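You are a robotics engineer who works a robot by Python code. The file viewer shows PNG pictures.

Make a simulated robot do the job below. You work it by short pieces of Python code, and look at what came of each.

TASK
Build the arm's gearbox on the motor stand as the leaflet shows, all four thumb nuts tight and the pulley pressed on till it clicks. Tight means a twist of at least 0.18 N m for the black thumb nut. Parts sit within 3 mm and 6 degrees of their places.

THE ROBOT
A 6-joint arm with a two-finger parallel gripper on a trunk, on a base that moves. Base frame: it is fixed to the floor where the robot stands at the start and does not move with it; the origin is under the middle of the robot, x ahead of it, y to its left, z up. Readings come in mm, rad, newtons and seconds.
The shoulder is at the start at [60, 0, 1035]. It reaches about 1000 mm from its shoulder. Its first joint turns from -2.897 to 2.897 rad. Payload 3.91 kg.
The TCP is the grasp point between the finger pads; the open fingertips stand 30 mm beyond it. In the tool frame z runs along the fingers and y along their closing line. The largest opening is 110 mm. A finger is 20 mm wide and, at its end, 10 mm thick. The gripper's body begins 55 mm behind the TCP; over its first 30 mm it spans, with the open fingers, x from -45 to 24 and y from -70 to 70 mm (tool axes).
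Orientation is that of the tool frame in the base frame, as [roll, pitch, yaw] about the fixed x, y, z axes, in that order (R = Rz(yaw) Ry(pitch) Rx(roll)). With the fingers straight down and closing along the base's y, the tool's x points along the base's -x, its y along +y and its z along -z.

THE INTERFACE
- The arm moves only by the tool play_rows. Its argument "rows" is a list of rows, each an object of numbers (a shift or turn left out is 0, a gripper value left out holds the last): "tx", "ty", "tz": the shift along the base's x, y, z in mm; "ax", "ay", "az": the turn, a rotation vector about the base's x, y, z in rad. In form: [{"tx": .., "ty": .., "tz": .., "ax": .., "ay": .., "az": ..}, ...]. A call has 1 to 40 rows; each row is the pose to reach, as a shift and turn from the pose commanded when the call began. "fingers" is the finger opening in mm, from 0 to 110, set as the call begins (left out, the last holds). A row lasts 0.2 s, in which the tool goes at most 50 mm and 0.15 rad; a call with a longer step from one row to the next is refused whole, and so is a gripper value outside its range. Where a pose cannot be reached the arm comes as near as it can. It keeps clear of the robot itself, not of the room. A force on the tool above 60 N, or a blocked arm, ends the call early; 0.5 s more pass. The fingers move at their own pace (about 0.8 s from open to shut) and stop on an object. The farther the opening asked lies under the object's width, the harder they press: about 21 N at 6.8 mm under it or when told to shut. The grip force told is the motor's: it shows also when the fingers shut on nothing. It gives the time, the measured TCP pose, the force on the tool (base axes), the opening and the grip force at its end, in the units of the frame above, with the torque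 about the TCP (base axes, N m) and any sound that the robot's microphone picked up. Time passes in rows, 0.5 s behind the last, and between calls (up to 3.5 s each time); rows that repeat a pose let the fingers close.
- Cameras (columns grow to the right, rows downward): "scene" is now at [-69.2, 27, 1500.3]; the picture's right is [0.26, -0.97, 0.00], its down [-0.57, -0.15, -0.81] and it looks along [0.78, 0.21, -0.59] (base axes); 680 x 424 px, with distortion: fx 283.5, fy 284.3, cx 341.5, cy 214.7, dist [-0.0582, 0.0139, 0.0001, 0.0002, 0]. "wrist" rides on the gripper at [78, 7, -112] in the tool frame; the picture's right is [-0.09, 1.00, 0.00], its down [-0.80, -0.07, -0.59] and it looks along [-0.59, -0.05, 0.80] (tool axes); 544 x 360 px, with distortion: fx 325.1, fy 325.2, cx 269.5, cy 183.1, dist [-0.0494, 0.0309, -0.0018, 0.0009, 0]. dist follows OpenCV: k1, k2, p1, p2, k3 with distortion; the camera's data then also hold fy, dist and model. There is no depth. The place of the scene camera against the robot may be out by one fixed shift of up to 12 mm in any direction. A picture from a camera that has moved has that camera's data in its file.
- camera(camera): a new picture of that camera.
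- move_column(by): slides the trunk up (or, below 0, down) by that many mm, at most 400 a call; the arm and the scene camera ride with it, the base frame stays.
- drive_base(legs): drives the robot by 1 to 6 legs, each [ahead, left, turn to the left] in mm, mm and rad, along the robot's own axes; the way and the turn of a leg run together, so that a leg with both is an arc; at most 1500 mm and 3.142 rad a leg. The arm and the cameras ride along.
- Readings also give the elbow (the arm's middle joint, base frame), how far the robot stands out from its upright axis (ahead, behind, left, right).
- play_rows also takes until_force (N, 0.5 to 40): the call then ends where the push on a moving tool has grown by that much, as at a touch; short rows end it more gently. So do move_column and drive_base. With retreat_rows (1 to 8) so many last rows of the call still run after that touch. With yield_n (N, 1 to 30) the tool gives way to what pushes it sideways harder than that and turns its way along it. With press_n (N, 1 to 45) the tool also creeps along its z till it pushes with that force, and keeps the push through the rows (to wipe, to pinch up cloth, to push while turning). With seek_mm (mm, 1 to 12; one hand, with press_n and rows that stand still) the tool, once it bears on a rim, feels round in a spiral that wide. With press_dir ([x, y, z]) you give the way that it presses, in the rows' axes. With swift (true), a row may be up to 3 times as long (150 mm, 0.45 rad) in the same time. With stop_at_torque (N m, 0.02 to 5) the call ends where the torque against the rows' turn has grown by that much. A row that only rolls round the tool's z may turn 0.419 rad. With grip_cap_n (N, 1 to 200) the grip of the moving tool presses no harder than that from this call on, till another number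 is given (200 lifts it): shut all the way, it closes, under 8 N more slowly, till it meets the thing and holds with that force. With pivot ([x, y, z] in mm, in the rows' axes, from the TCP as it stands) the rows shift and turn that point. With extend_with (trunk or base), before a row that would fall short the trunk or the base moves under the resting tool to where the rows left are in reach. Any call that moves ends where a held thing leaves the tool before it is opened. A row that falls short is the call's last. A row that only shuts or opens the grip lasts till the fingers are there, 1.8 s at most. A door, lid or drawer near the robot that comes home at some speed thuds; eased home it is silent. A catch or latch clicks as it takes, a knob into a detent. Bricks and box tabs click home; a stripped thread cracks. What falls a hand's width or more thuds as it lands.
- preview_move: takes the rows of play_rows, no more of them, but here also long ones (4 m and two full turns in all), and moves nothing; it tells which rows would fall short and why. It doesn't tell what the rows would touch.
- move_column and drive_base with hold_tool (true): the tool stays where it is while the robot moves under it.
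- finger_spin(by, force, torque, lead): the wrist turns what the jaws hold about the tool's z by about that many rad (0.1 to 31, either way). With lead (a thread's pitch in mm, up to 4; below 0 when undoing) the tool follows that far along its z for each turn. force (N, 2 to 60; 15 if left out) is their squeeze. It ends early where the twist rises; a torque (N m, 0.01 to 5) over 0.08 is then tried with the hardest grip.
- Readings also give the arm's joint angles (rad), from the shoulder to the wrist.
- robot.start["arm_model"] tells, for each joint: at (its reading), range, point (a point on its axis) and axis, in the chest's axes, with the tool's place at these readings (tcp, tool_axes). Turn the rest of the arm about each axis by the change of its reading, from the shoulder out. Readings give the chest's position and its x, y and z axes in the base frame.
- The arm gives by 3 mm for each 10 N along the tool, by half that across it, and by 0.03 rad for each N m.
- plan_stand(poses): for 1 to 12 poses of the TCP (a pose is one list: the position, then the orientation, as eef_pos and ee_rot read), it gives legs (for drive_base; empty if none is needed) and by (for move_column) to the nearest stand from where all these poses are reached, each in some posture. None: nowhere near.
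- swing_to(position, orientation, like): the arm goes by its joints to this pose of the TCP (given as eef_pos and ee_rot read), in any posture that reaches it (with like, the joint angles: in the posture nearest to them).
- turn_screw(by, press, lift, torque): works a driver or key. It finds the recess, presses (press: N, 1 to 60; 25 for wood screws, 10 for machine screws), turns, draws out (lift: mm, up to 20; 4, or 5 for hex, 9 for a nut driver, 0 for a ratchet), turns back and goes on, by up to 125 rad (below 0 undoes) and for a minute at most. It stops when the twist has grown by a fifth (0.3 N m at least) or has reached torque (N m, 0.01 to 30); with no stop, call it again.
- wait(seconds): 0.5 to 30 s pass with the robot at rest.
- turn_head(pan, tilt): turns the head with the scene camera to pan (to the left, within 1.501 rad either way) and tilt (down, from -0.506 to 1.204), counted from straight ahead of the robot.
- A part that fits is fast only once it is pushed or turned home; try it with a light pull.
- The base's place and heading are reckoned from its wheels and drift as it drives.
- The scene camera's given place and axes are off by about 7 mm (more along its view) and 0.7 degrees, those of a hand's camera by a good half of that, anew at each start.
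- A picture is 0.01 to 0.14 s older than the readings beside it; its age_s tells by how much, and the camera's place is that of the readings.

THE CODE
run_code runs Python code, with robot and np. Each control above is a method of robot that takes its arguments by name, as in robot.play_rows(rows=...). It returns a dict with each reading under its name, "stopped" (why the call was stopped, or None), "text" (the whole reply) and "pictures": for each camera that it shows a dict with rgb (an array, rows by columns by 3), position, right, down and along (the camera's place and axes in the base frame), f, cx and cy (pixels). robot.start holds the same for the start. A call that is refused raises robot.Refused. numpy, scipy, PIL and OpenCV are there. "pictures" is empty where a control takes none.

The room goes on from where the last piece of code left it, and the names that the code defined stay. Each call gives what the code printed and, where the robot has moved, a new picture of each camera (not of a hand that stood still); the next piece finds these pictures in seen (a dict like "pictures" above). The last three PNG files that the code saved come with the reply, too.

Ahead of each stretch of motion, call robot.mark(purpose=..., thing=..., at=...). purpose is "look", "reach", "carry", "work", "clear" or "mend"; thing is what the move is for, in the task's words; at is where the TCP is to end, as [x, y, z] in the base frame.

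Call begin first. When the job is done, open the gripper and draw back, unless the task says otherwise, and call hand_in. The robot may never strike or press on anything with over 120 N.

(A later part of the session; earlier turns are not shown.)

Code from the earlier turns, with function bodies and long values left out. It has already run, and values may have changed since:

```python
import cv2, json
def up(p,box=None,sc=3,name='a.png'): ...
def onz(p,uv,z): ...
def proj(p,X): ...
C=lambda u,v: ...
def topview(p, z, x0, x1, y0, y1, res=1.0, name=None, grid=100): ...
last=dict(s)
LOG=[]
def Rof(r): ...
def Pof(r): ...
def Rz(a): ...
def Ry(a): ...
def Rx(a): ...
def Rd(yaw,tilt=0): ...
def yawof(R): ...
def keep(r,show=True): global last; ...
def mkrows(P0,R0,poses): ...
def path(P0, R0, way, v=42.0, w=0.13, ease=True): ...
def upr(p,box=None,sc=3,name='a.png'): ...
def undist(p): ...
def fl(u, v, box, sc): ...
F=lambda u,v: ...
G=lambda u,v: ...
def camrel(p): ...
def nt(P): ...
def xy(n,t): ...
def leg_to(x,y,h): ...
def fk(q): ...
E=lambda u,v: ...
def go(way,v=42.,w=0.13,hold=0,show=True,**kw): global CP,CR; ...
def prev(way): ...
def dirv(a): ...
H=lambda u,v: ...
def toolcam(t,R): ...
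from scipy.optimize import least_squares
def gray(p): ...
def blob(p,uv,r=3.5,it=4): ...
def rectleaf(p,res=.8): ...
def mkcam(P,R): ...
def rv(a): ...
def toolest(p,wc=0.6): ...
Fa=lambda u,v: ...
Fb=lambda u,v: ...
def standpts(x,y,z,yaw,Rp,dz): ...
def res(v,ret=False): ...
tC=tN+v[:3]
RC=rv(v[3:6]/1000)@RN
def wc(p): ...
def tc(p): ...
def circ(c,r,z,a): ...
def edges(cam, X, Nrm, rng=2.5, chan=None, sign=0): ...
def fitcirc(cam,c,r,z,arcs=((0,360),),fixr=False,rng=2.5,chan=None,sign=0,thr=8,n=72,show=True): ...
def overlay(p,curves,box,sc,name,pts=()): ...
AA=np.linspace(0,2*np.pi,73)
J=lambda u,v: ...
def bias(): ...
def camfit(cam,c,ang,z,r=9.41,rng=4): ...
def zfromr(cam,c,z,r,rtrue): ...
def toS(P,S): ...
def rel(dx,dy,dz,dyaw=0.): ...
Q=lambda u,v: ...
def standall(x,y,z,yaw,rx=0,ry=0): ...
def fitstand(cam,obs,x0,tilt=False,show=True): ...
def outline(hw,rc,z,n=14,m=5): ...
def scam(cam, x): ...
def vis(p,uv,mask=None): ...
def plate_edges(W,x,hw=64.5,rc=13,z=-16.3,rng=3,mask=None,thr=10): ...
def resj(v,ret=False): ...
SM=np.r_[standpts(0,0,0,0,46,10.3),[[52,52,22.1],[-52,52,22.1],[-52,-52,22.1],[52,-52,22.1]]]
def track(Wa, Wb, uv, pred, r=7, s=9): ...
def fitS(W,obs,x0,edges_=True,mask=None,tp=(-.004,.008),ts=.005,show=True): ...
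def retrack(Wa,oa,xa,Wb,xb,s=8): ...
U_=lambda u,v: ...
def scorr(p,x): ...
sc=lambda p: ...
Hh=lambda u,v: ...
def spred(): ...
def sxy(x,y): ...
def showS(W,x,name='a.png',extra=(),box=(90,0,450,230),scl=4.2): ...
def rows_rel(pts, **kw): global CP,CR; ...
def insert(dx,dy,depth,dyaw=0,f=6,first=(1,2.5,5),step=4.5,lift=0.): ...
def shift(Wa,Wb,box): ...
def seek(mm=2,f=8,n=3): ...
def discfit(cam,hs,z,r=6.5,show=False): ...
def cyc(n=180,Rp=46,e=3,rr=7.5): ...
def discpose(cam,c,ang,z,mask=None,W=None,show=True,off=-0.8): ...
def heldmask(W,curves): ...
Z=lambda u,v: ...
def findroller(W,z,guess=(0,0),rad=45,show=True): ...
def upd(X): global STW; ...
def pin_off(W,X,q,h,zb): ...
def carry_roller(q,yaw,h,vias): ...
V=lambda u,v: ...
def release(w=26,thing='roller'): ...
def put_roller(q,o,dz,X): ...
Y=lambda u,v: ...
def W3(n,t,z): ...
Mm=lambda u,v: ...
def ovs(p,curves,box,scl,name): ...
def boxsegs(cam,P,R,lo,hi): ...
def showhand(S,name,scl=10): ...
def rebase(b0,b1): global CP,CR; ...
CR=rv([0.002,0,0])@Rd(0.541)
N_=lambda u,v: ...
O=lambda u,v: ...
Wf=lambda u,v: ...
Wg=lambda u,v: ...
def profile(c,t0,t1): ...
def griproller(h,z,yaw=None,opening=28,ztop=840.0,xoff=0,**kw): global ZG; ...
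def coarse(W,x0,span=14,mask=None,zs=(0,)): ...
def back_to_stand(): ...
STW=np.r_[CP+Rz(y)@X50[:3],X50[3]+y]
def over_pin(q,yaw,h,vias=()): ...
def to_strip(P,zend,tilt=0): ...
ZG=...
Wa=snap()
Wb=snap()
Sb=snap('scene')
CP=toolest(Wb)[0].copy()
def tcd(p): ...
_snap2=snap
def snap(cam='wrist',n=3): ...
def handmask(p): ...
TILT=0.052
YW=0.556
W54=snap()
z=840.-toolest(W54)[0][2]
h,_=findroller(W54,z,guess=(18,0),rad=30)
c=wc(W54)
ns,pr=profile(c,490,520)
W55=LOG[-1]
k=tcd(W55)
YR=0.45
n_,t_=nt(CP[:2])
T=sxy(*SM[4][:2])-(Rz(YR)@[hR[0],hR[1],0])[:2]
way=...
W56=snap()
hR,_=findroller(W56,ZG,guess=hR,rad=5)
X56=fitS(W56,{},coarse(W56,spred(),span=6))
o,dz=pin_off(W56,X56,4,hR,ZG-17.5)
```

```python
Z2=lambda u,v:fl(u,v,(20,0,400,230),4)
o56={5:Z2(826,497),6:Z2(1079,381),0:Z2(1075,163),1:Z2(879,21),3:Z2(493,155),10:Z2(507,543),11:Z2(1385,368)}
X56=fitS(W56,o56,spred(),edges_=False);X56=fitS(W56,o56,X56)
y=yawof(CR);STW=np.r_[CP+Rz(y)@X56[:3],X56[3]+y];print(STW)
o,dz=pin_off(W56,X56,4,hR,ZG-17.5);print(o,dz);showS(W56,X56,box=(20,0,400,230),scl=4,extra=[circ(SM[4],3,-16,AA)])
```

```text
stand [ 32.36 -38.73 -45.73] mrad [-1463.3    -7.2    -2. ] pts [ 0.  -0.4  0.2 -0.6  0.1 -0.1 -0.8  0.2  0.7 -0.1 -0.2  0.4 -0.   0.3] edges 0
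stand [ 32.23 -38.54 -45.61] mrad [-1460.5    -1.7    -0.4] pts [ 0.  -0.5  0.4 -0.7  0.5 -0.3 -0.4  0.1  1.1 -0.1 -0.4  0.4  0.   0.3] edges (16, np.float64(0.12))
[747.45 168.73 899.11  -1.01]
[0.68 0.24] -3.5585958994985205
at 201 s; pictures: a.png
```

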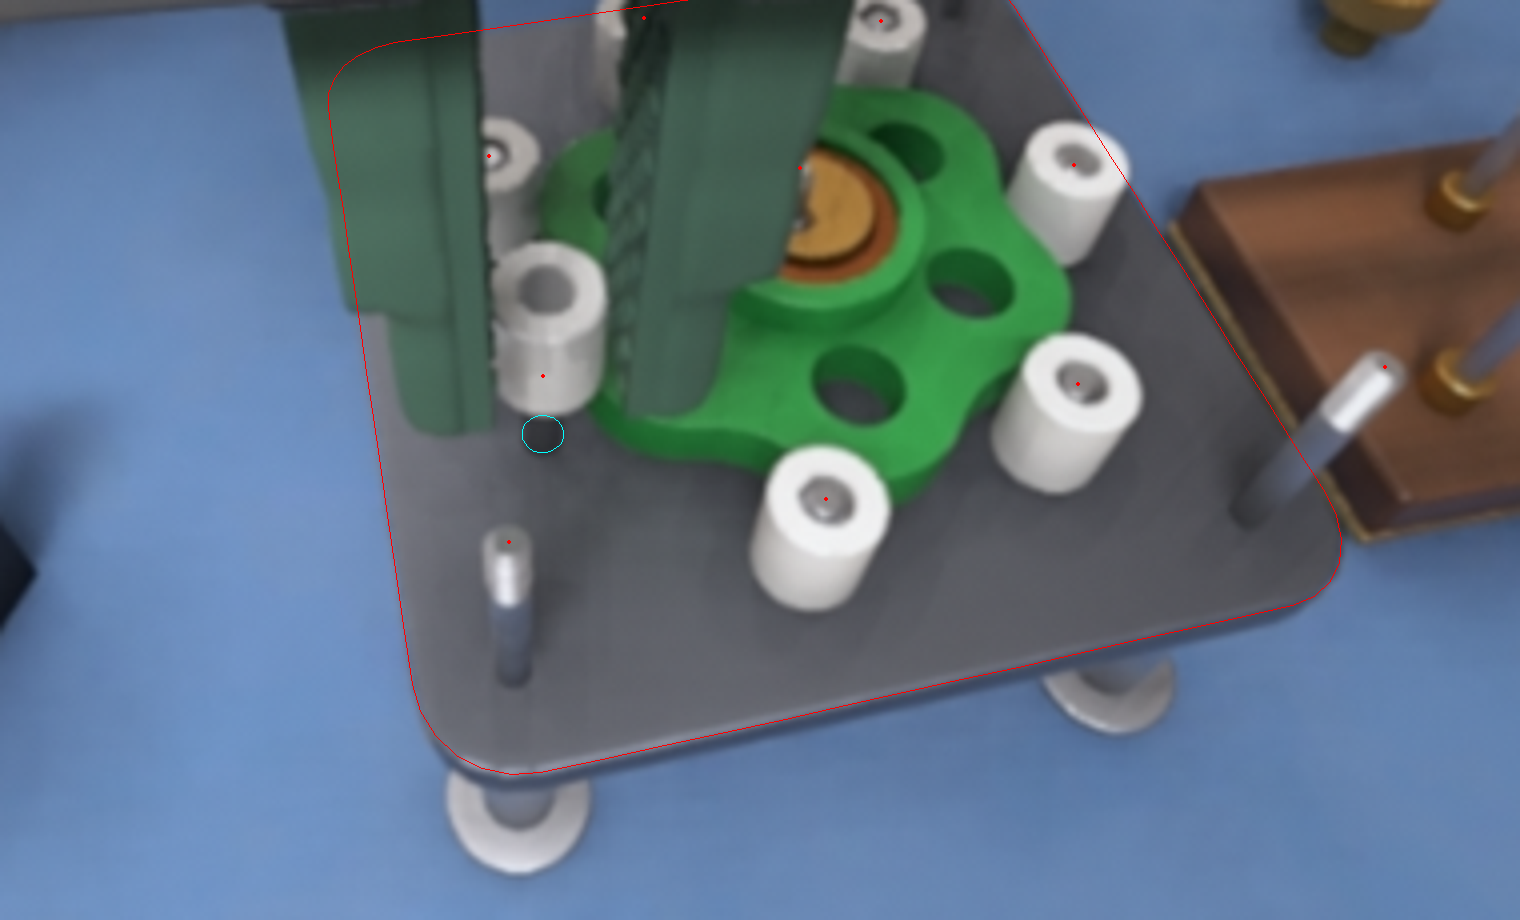

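```python
e=put_roller(4,np.array([.3,.25]),dz,X56)
```

```text
pos [702.9 189.2 925.9] yaw 0.447 z [  45.   22. -999.] F [-0.6, -0.1, -0.9] T [0.04, 0.04, 0.03] w 14.1 g 21.0 stop None
   > joints allow a turn about the tool's z of: [3.84, -2.094]
down 19.7 of 19.7
stand [ 32.29 -38.73 -27.06] mrad [-1458.3    -4.      8.8] pts [] edges (11, np.float64(0.22))
roller score -27 hole [6.9  0.32] r 3.55 outer [7.01 0.27]
pin-bore [ 0.91 -0.11] engaged 14.5 of 16
at 203 s; pictures: scene, wrist, b.png
```

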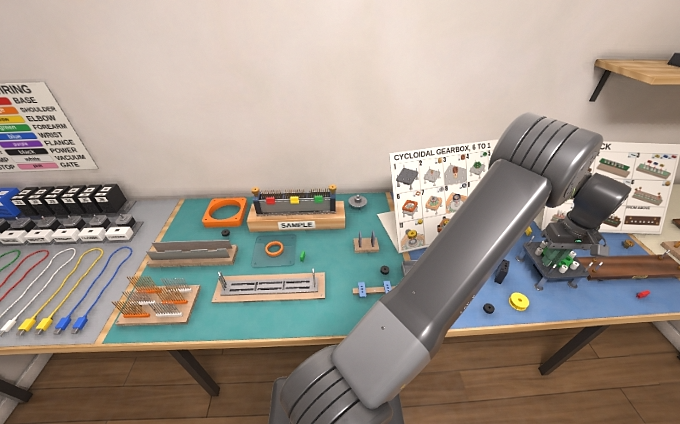

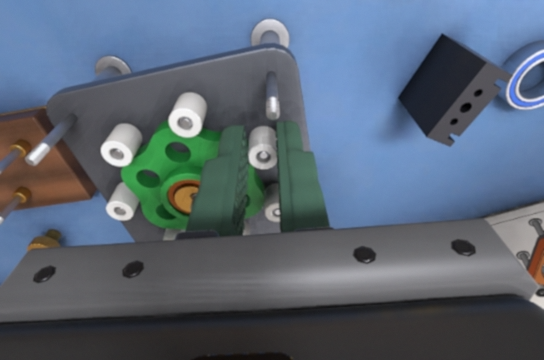

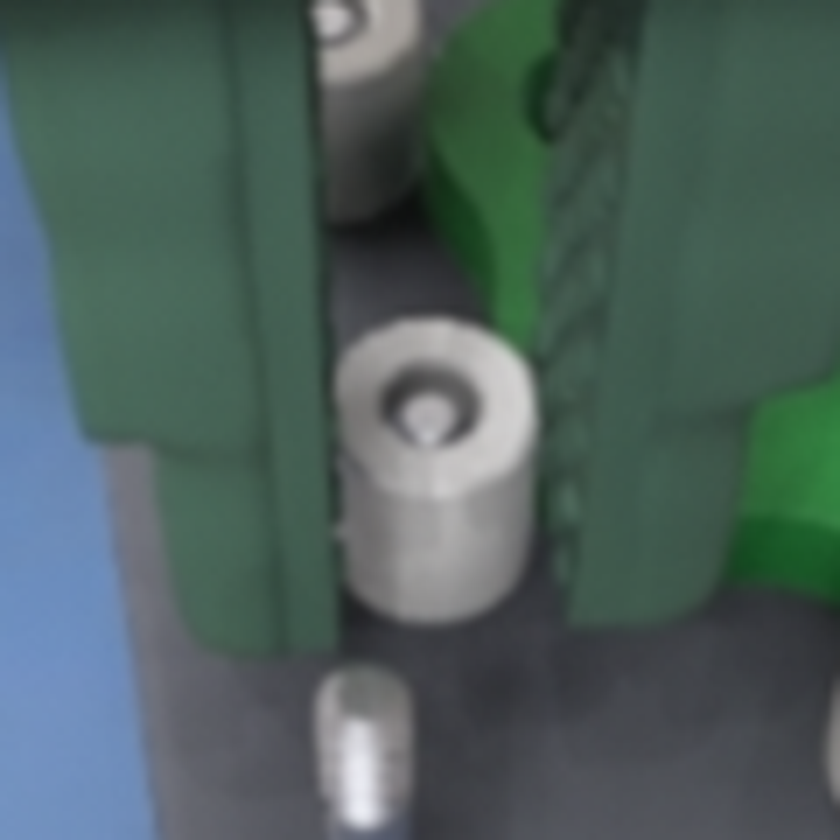

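```python
cb=wc(Wb);ca=wc(Wa);sb=sc(Sb)
upr(Wa,(400,90,544,240),7,'a.png');up(Sb,(190,185,275,250),14,'b.png')
topview(ca,847.,350.,650.,950.,1300.,.35,'c.png',50)
print(nt(onz(cb,(484,152),847)),nt(onz(wc(W54),(534,89),847)),nt(onz(cb,(517,98),835)))
```

```text
[973.31 704.94] [1077.95  704.52] [918.51 727.93]
at 203 s; pictures: a.png, b.png, c.png
```

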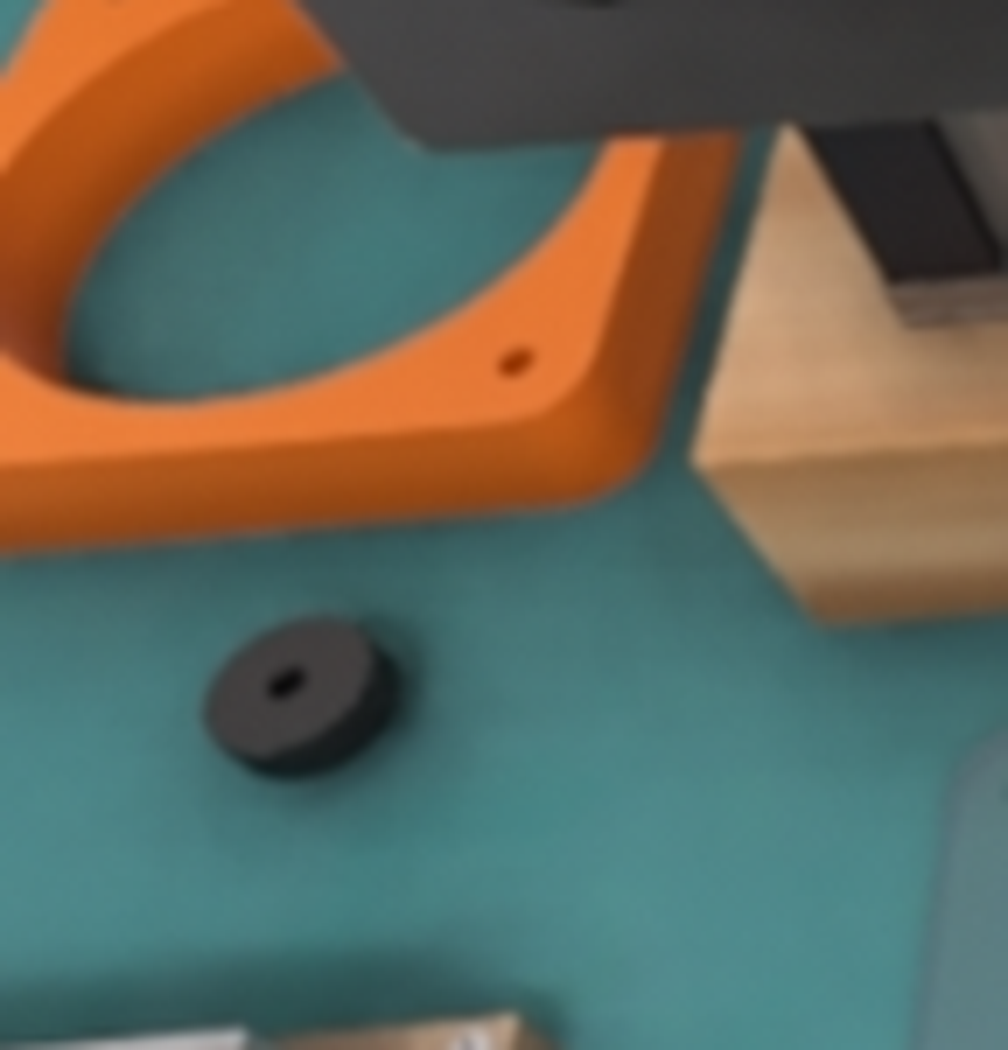

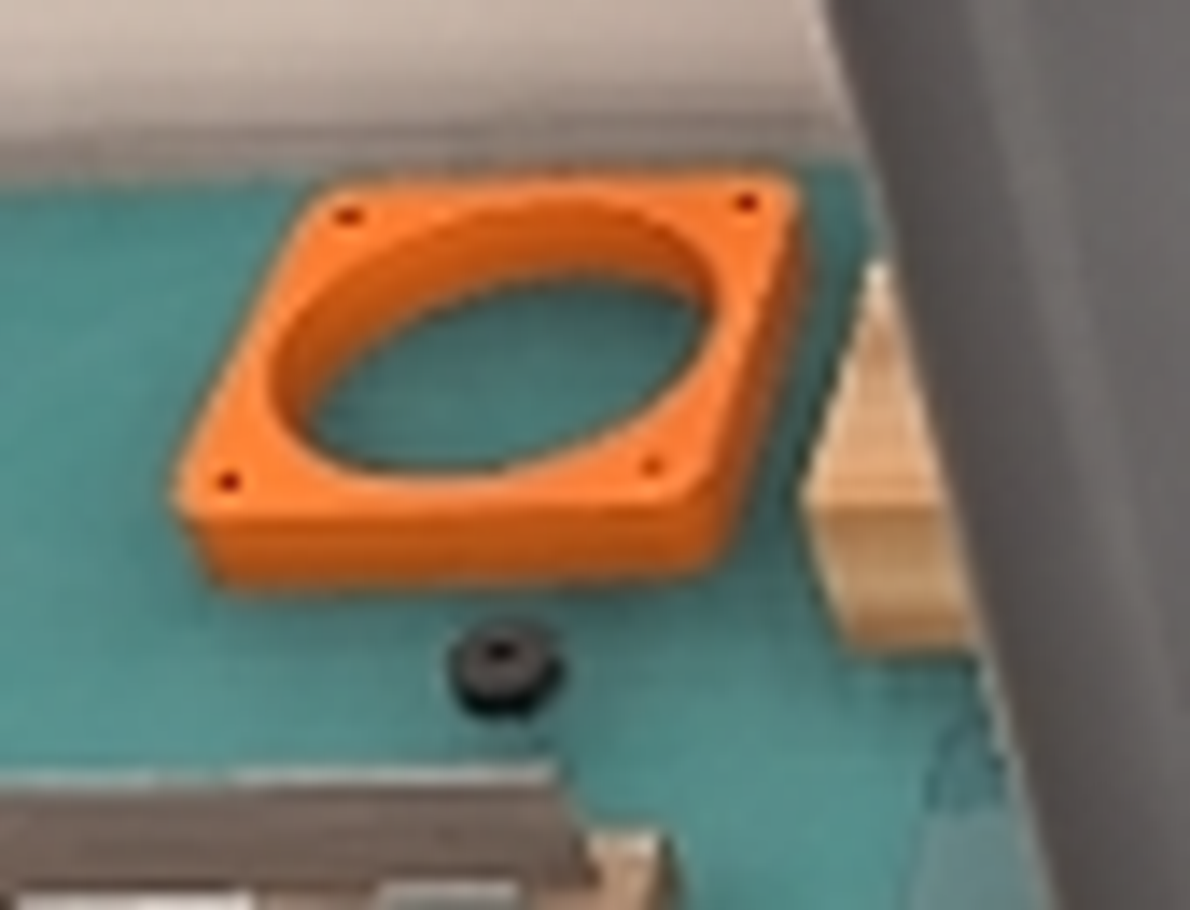

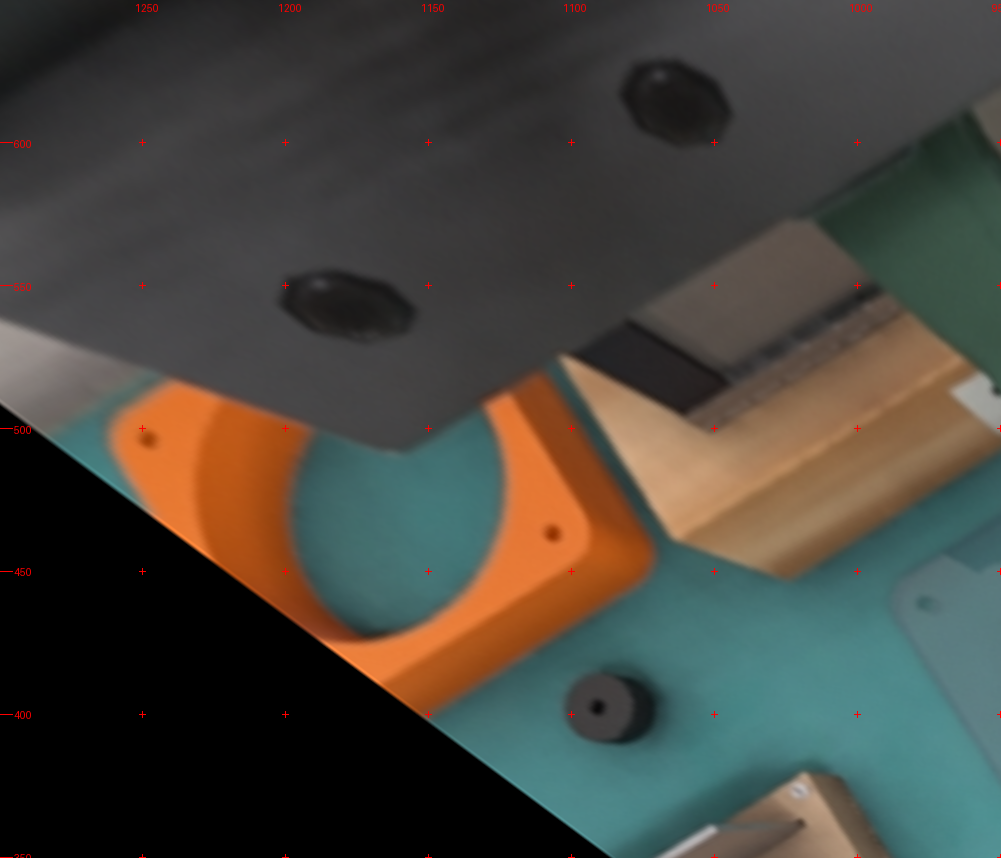

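```python
release()
TILT=0.
robot.mark(purpose='reach',thing='housing',at=W3(965.6,756.5,858).tolist())
YH=0.548+np.pi/2+.004
way=[(CP+[0,0,55],Rd(.47,.04)),(W3(715,-60,1005),Rd(.75)),(W3(760,300,1025),Rd(1.3)),(W3(870,670,1020),Rd(1.95)),(W3(963,754,965),Rd(YH)),(W3(965.6,756.5,905),Rd(YH))]
prev(way);go(way,fingers=26)
W57=snap();S57=snap('scene');upr(W57,(0,0,544,260),3,'a.png')
```

```text
every row is in reach
pos [ 430.5 1150.   905.3] yaw 2.116 z [    1.     3. -1000.] F [-0.5, 0.0, -0.2] T [-0.01, 0.0, 0.01] w 26.0 g 0.1 stop None
   > joints allow a turn about the tool's z of: [3.84, -2.094]
   meas-cmd [0.42 1.22 0.3 ] [ 3. -1. -7.]
at 212 s; pictures: scene, wrist, a.png
```

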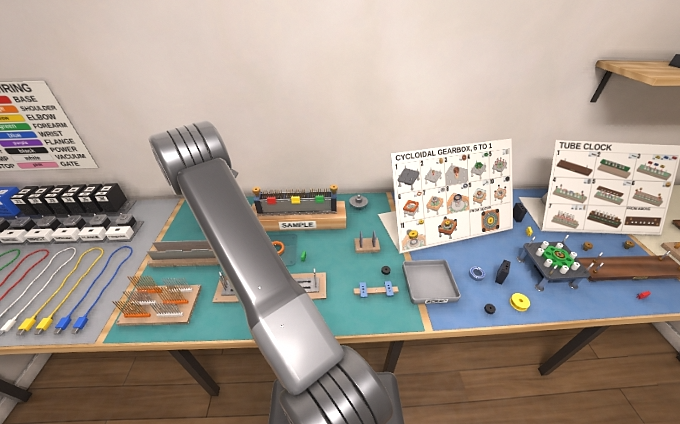

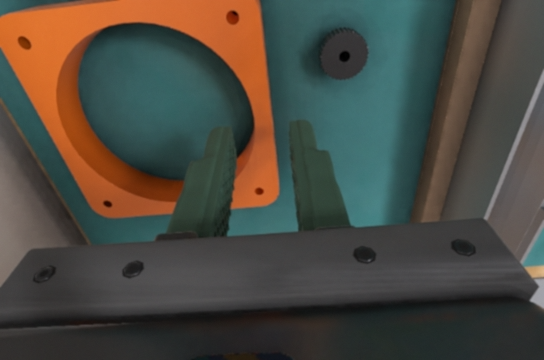

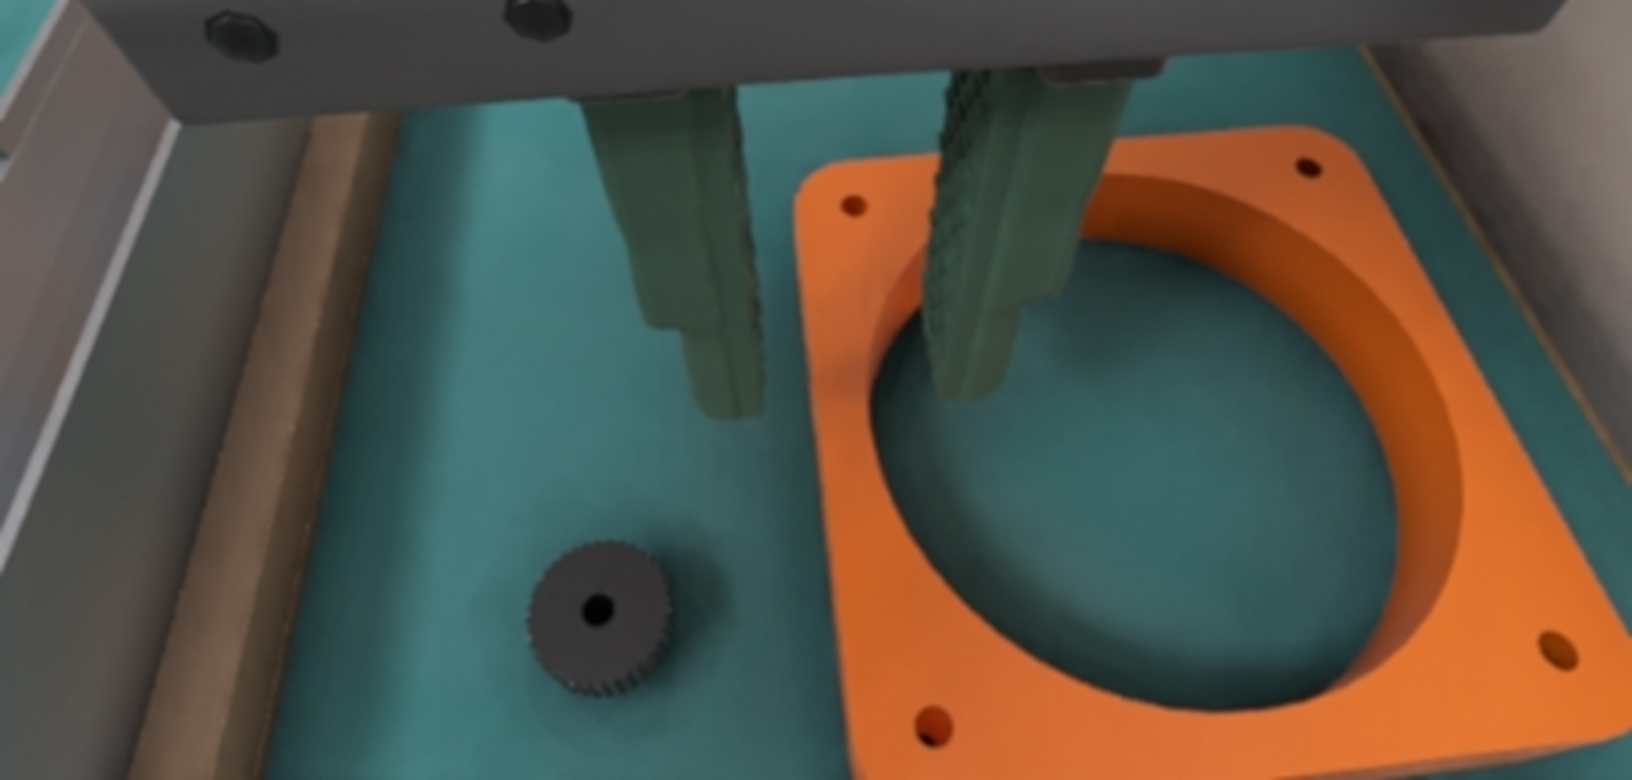

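```python
Hm=lambda u,v:fl(u,v,(0,0,544,260),3)
HH=np.array([[52,52,0],[-52,52,0],[-52,-52,0],[52,-52,0.]])
def fit_house(W,x0,rb=55.,hw=65.,rng=3,mask=None,ts=.02,show=True,holes=(0,1,2,3),rh=3.0):
    k=tcd(W);x=np.r_[x0,0,0][:6].astype(float);m=handmask(W) if mask is None else mask
    a=np.linspace(0,2*np.pi,72,endpoint=False);a2=np.linspace(0,2*np.pi,16,endpoint=False)
    Pb=circ([0,0],rb,0,a);Nb=-np.c_[np.cos(a),np.sin(a),0*a]
    Po,No=outline(hw,14,0)
    Ph=np.concatenate([circ(HH[i],rh,0,a2) for i in holes]);Nh=np.tile(-np.c_[np.cos(a2),np.sin(a2),0*a2],(len(holes),1))
    P=np.r_[Pb,Po,Ph];N=np.r_[Nb,No,Nh];grp=np.r_[np.zeros(len(Pb)),np.ones(len(Po)),np.full(len(Ph),2)]
    for it in range(3):
        c=scam(k,x);e,n,mm=edges(c,P,N,rng if it==0 else 1.5,chan=(.6,.4,0),sign=-1)
        e2,n2,mm2=edges(c,P,N,rng if it==0 else 1.5,chan=(1,-.3,-.7),sign=-1)
        back=((c['position']-P)*N).sum(1)<0;sil=back&(grp<2)
        e[sil]=e2[sil];mm[sil]=mm2[sil]
        ok=vis(W,proj(c,P),m)&(mm>5)
        f=lambda y:np.r_[((proj(scam(k,y),P[ok])-e[ok])*n[ok]).sum(1)/.3,(y[4:]-[-.003,.003])/ts]
        so=least_squares(f,x,loss='soft_l1');x=so.x
    r=so.fun[:-2]*.3
    if show: print('housing',x[:3],'mrad',np.round(x[3:]*1000,1),[(int((grp[ok]==g).sum()),round(float(np.median(r[grp[ok]==g])),2),round(float(np.median(np.abs(r[grp[ok]==g]))),2)) for g in range(3) if (grp[ok]==g).any()])
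    return x
k=tcd(W57);uvh=np.array([Hm(853,205),Hm(933,726),Hm(1558,651),Hm(1308,167)])
so=least_squares(lambda y:(proj(scam(k,y),HH)-uvh).ravel(),[0,-60,-58,0,0,0]);print(so.x*[1,1,1,1e3,1e3,1e3],so.fun)
XH=so.x;c=scam(k,XH)
fitcirc(c,[0,0],55,0,rng=4,arcs=((200,340),),chan=(.6,.4,0))
for zb in(-22,-24,-26,-28): fitcirc(c,[0,0],55,zb,rng=4,arcs=((-80,10),),fixr=True,chan=(1,-.3,-.7))
for i in range(4): fitcirc(c,HH[i],3,0,chan=(.6,.4,0),sign=1,rng=2)
XH=fit_house(W57,XH);print(toolest(W57)[0][2]+XH[2])
def showH(W,x,name='a.png',hh=24):
    c=scam(tcd(W),x);P,_=outline(65,14,0);overlay(W,[proj(c,np.r_[P,P[:1]]),proj(c,circ([0,0],55,0,AA)),proj(c,circ([0,0],55,-hh,AA))]+[proj(c,circ(h_,3,0,AA)) for h_ in HH],(0,0,330,240),4.5,name)
showH(W57,XH)
nu,rn,_=fitcirc(k,onz(k,Hm(598,610),835-toolest(W57)[0][2]),2.5,835-toolest(W57)[0][2],chan=(1,1,1),sign=1);fitcirc(k,nu,12.5,835-toolest(W57)[0][2],arcs=((-100,100),))
```

```text
[  1.01 -60.14 -57.99  12.87  -2.71   2.39] [-0.12  0.07  0.09 -0.12  0.    0.13 -0.01 -0.08]
circ c [-0.11  0.04] r 55.39 z 0.0 n 28/28 rms 0.08
circ c [-1.44  1.17] r 55.00 z -22.0 n 16/18 rms 0.10
circ c [-0.16  0.04] r 55.00 z -24.0 n 16/18 rms 0.08
circ c [ 1.12 -1.12] r 55.00 z -26.0 n 16/18 rms 0.06
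circ c [ 2.4  -2.27] r 55.00 z -28.0 n 16/18 rms 0.09
circ c [51.84 51.95] r 2.79 z 0.0 n 72/72 rms 0.07
circ c [-51.98  51.85] r 2.99 z 0.0 n 72/72 rms 0.02
circ c [-51.94 -51.99] r 2.96 z 0.0 n 72/72 rms 0.05
circ c [ 51.91 -52.02] r 2.70 z 0.0 n 72/72 rms 0.04
housing [  0.84 -59.99 -57.67] mrad [13.5 -3.6  3.2] [(56, 0.24, 0.26), (47, 0.03, 0.18), (64, -0.24, 0.36)]
847.4882625230406
circ c [-25.6   46.68] r 2.76 z -70.2 n 72/72 rms 0.03
circ c [-25.53  46.61] r 12.57 z -70.2 n 39/40 rms 0.15
at 212 s; pictures: a.png
```

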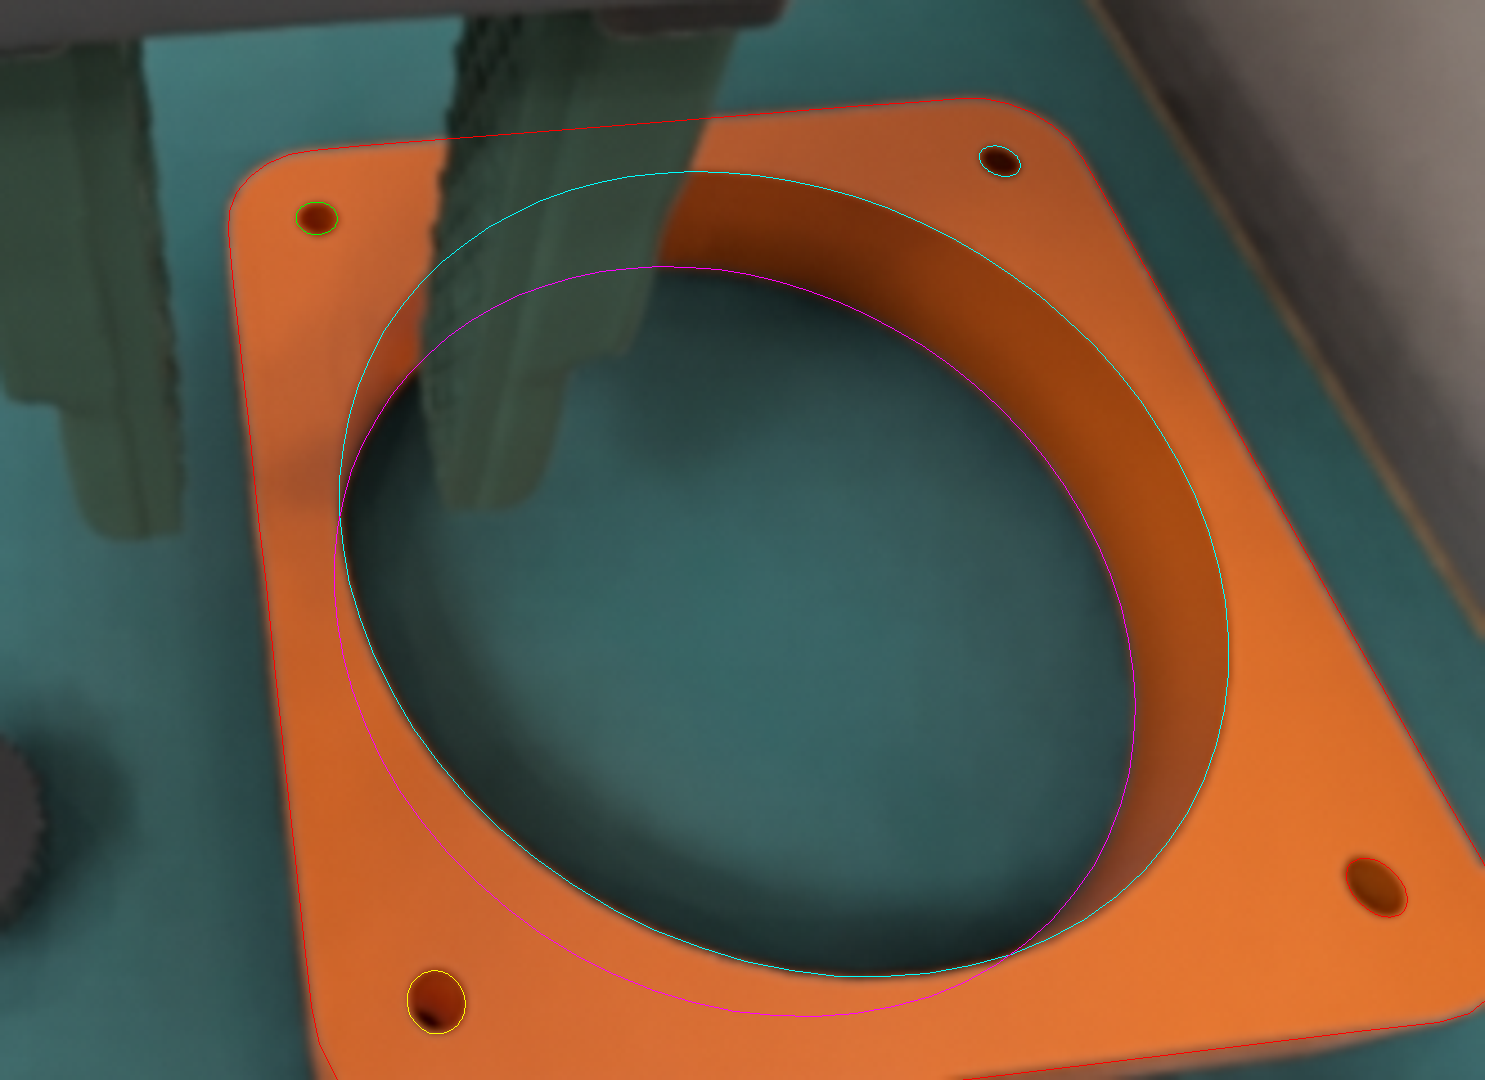

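```python
P,R=rel(0.1,0,-46.3,0.013)
go([(P,R)],v=20)
W58=snap();XH=fit_house(W58,[0,-60,-11.5,0],holes=(1,2),rb=55.3,rng=4);showH(W58,XH)
if abs(XH[0])<2 and abs(XH[1]+60)<2.5:
    go([(CP,CR)],fingers=0)
    W59=snap();XH=fit_house(W59,XH,holes=(1,2),rb=55.3,rng=4);showH(W59,XH)
```

```text
pos [ 430.3 1148.   857.4] yaw 2.133 z [   -1.    -3. -1000.] F [-0.7, 0.0, -0.3] T [0.01, 0.02, 0.0] w 26.0 g 0.2 stop None
   > joints allow a turn about the tool's z of: [3.84, -1.92]
   meas-cmd [ 0.27 -0.87 -1.3 ] [-3.  1. -3.]
housing [  1.24 -60.79 -10.85] mrad [-0.5  2.1  5. ] [(34, 0.13, 0.33), (28, -0.17, 0.63), (16, 0.09, 0.23)]
pos [ 430.  1147.9  857.3] yaw 2.133 z [   -1.    -3. -1000.] F [0.4, -0.6, -0.4] T [0.06, 0.06, 0.05] w 9.7 g 21.2 stop None
   > mean force: [-0.07, 0.03, 0.07]
   > joints allow a turn about the tool's z of: [3.84, -1.92]
   meas-cmd [-0.03 -0.97 -1.4 ] [-3.  1. -3.]
housing [  1.22 -59.3  -11.42] mrad [-7.2 -6.6  6. ] [(33, 0.11, 0.15), (23, 0.24, 0.33), (16, 0.14, 0.2)]
at 214 s; pictures: scene, wrist, a.png
```

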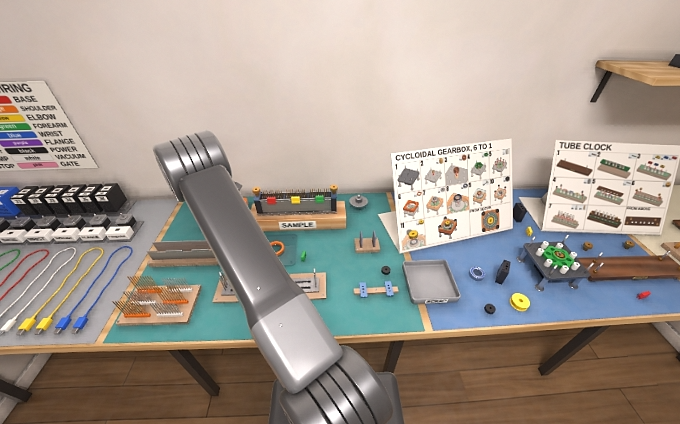

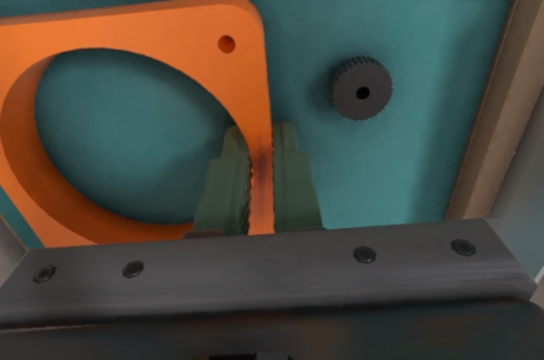

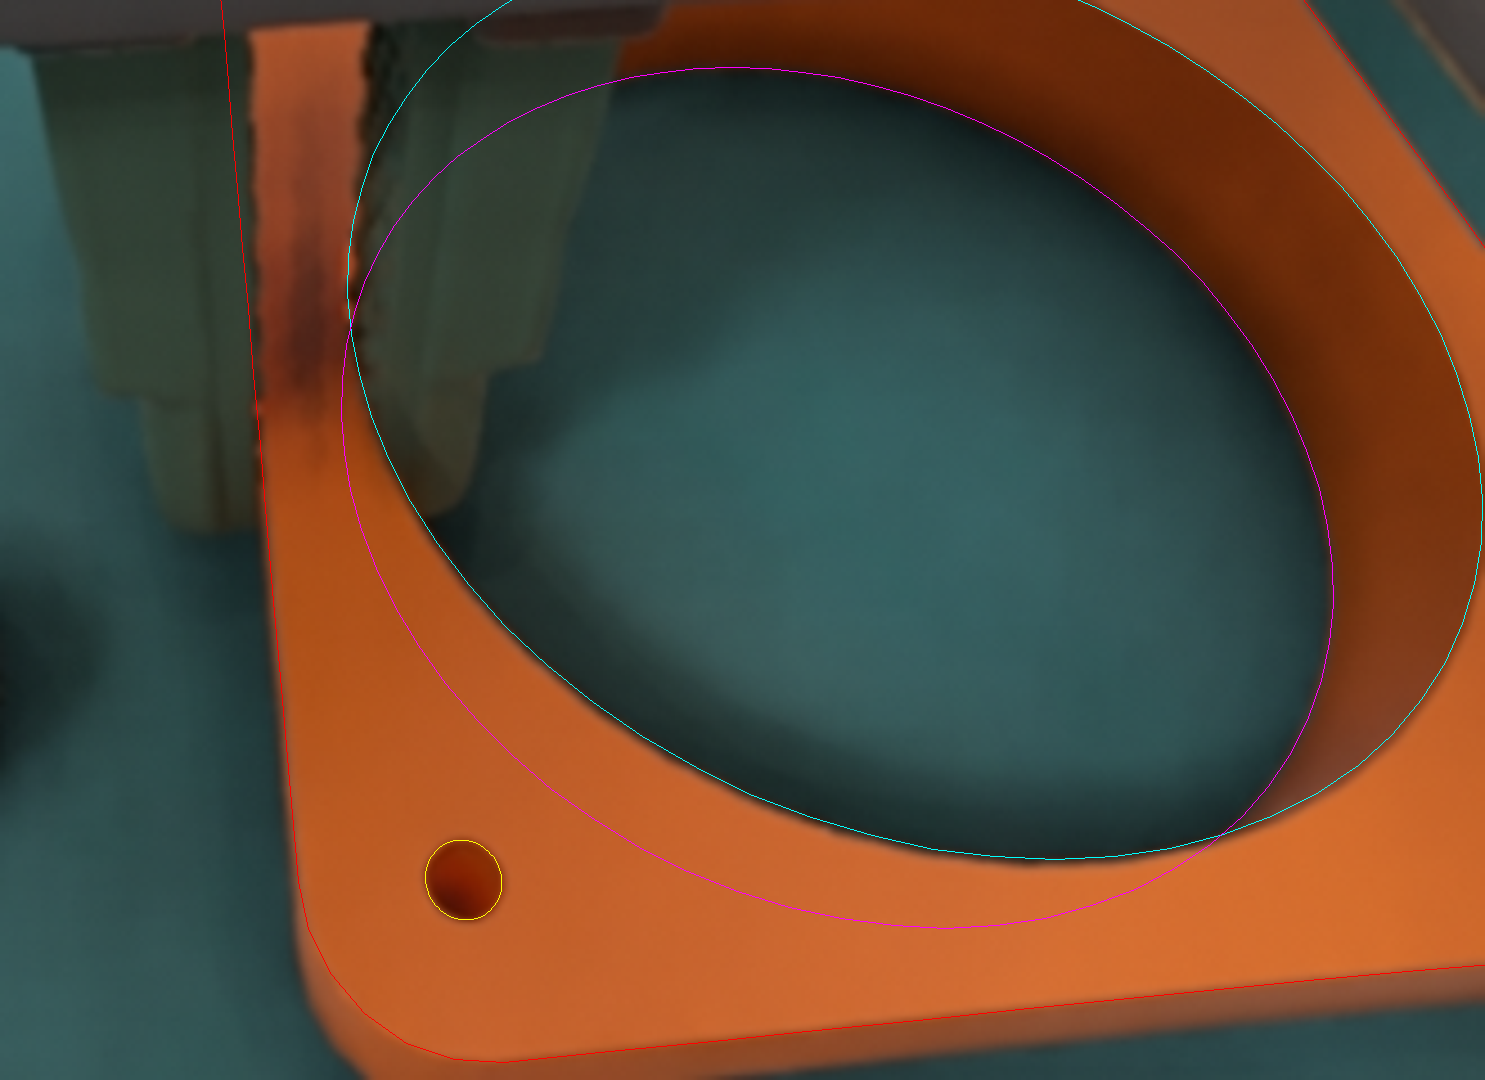

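```python
robot.mark(purpose='carry',thing='housing',at=np.r_[sxy(-60,0),917].tolist())
go([(CP+[0,0,60],CR)],v=18,hold=2)
W60=snap()
def fit_house(W,x0,rb=55.3,hw=65.1,rng=3,mask=None,ts=.03,show=True,holes=(1,),rh=3.0,hh=24.):
    k=tcd(W);x=np.r_[x0,0,0][:6].astype(float);m=handmask(W) if mask is None else mask
    a=np.linspace(0,2*np.pi,96,endpoint=False);a2=np.linspace(0,2*np.pi,16,endpoint=False)
    Pb=circ([0,0],rb,0,a);Nb=-np.c_[np.cos(a),np.sin(a),0*a];Pbb=circ([0,0],rb,-hh,a)
    Po,No=outline(hw,14,0,n=24);Pob,_=outline(hw,14,-hh,n=24)
    Ph=np.concatenate([circ(HH[i],rh,0,a2) for i in holes]);Nh=np.tile(-np.c_[np.cos(a2),np.sin(a2),0*a2],(len(holes),1))
    P=np.r_[Pb,Po,Ph,Pbb,Pob];N=np.r_[Nb,No,Nh,Nb,No];grp=np.concatenate([np.full(len(q),i) for i,q in enumerate([Pb,Po,Ph,Pbb,Pob])])
    for it in range(3):
        c=scam(k,x);g=rng if it==0 else 1.6
        e,n,mm=edges(c,P,N,g,chan=(.6,.4,0),sign=-1);e2,n2,mm2=edges(c,P,N,g,chan=(1,-.3,-.7),sign=-1)
        d=c['position']-P;face=(d*N).sum(1)/np.linalg.norm(d,axis=1)
        sil=np.where(grp<2,face<-.02,(grp>2)&(face>.02))
        top=P+d*(hh/d[:,2:3]);sil&=~((grp==3)&(np.hypot(top[:,0],top[:,1])>rb-2))
        e[sil]=e2[sil];mm[sil]=mm2[sil]
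        ok=vis(W,proj(c,P),m)&(mm>5)&(sil|(grp==2))
        f=lambda y:np.r_[((proj(scam(k,y),P[ok])-e[ok])*n[ok]).sum(1)/.3,(y[4:]-[-.003,.003])/ts]
        so=least_squares(f,x,loss='soft_l1');x=so.x
    r=so.fun[:-2]*.3
    if show: print('housing',x[:3],'mrad',np.round(x[3:]*1000,1),[(g,int((grp[ok]==g).sum()),round(float(np.median(r[grp[ok]==g])),2),round(float(np.median(np.abs(r[grp[ok]==g]))),2)) for g in range(5) if (grp[ok]==g).any()],'sd',np.sqrt(np.diag(np.linalg.inv(so.jac.T@so.jac)))*[1,1,1,1e3,1e3,1e3])
    return x
fit_house(W57,[.9,-60,-57.8,.013],holes=(0,1,2,3))
XH59=fit_house(W59,XH);XH=fit_house(W60,XH59,rng=6);showH(W60,XH)
```

```text
pos [ 429.6 1149.1  917.8] yaw 2.132 z [    4.    -3. -1000.] F [-0.3, -0.1, -1.8] T [-0.08, 0.08, 0.0] w 9.6 g 20.8 stop None
   > mean force: [0.04, -0.08, -1.69]
   > joints allow a turn about the tool's z of: [3.84, -1.92]
   meas-cmd [-0.43  0.23 -0.9 ] [-3. -4. -4.]
housing [  1.15 -60.4  -58.47] mrad [13.4 -2.7  1.8] [(0, 30, 0.01, 0.11), (1, 41, -0.11, 0.11), (2, 64, -0.15, 0.18), (3, 40, -0.31, 0.31), (4, 26, 0.19, 0.19)] sd [0.03 0.03 0.07 0.47 0.92 0.85]
housing [  1.42 -59.71 -12.38] mrad [-8.5 -6.6 -0.9] [(0, 22, 0.01, 0.16), (1, 8, -0.62, 0.62), (2, 16, 0.18, 0.18), (3, 35, -0.13, 0.14), (4, 25, 0.14, 0.18)] sd [0.03 0.07 0.12 0.93 1.14 1.04]
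housing [  1.27 -59.72 -12.43] mrad [-10.5  -4.4  -1.5] [(0, 22, 0.03, 0.12), (1, 8, -0.34, 0.34), (2, 16, 0.1, 0.1), (3, 35, -0.04, 0.09), (4, 24, 0.1, 0.14)] sd [0.03 0.06 0.11 0.85 1.12 1.02]
at 215 s; pictures: scene, wrist, a.png
```

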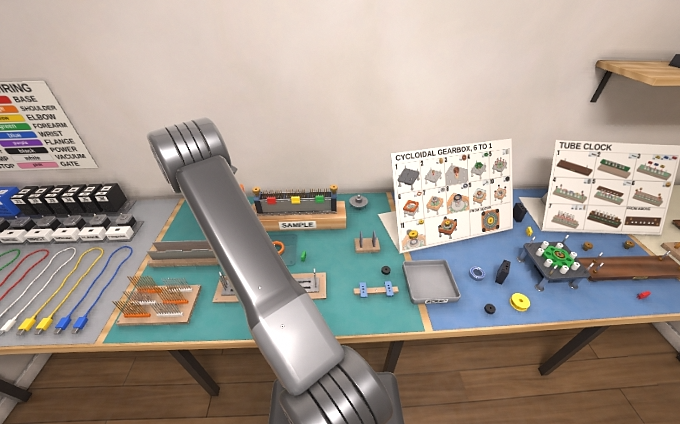

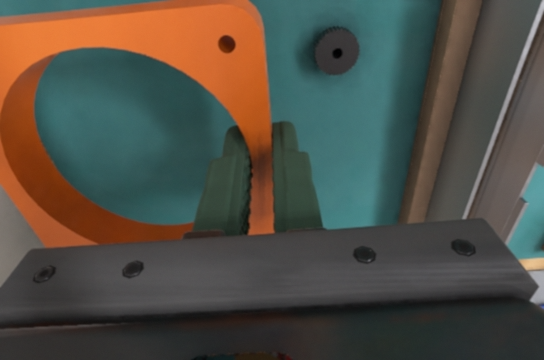

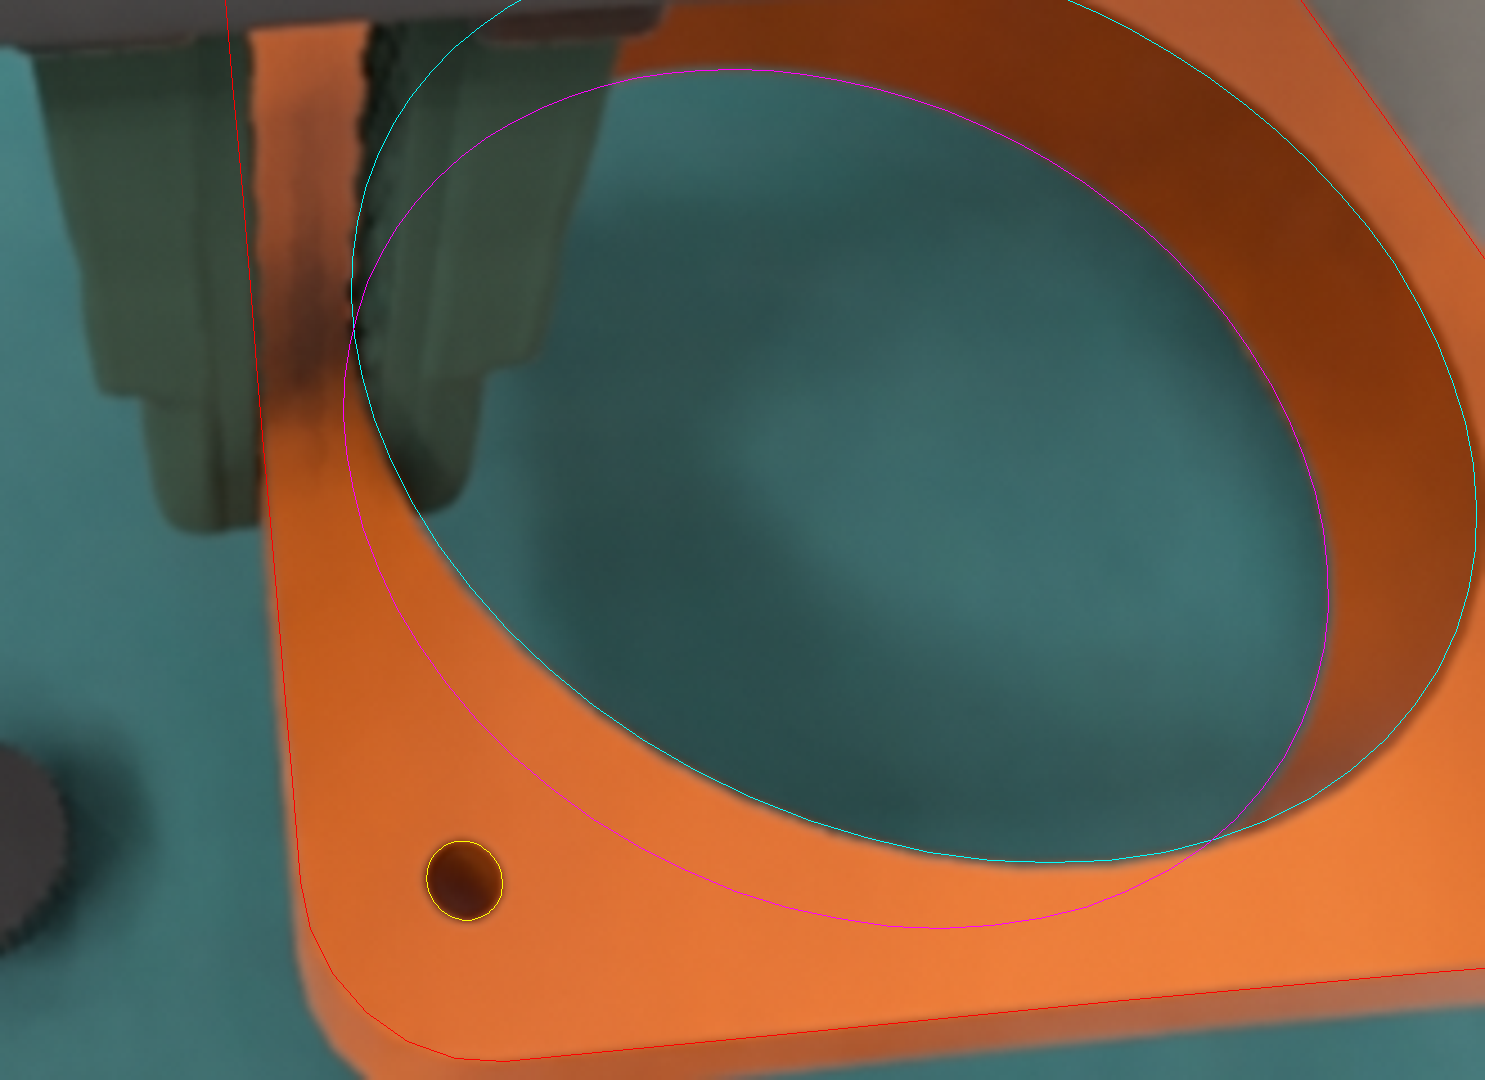

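```python
print(CP, yawof(CR), nt(CP) if True else '')
print(STW, XH)
print({k:last[k] for k in last if k not in('pictures','text')})
```

```text
[ 430.03 1148.87  918.7 ] 2.135796326794896 [965.6 756.6]
[747.45 168.73 899.11  -1.01] [  1.27 -59.72 -12.43  -0.01  -0.    -0.  ]
{'stopped': None, 'time': 215.1, 'eef_pos': [429.6, 1149.1, 917.8], 'ee_rot': [-3.14, -0.005, -1.01], 'wrist_force': [-0.3, -0.1, -1.8], 'mean force': [0.04, -0.08, -1.69], 'torque': [-0.08, 0.08, 0.0], 'width': 9.6, 'finger_force': 20.8, 'joint angles': [-0.641, 1.134, 0.0, 0.686, -0.003, 1.319, -0.939], 'elbow': [242.4, 856.8, 1262.8], "joints allow a turn about the tool's z of": [3.84, -1.92], 'trunk travel left (down, up)': [-450.0, 90.0], 'robot x, y, heading': [52.8, 483.7, 0.551], 'stands out': [722.0, 280.0, 476.0, 280.0], 'chest position': [56.4, 487.2, 1034.5], 'chest axes': [[0.8518, 0.5239, -0.0018], [-0.5239, 0.8518, -0.0016], [0.0007, 0.0023, 1.0]], 'head pan, tilt': [-0.051, 0.719]}
at 215 s; pictures: none, as the robot has not moved
```

```python
S61=snap('scene'); W61=snap('wrist')
up(S61,None,2,'a.png'); upr(W61,None,2,'b.png')
import os,glob
print(glob.glob('*.png'))
```

```text
['a.png', 'c.png', 'b.png']
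at 215 s; pictures: a.png, b.png
```

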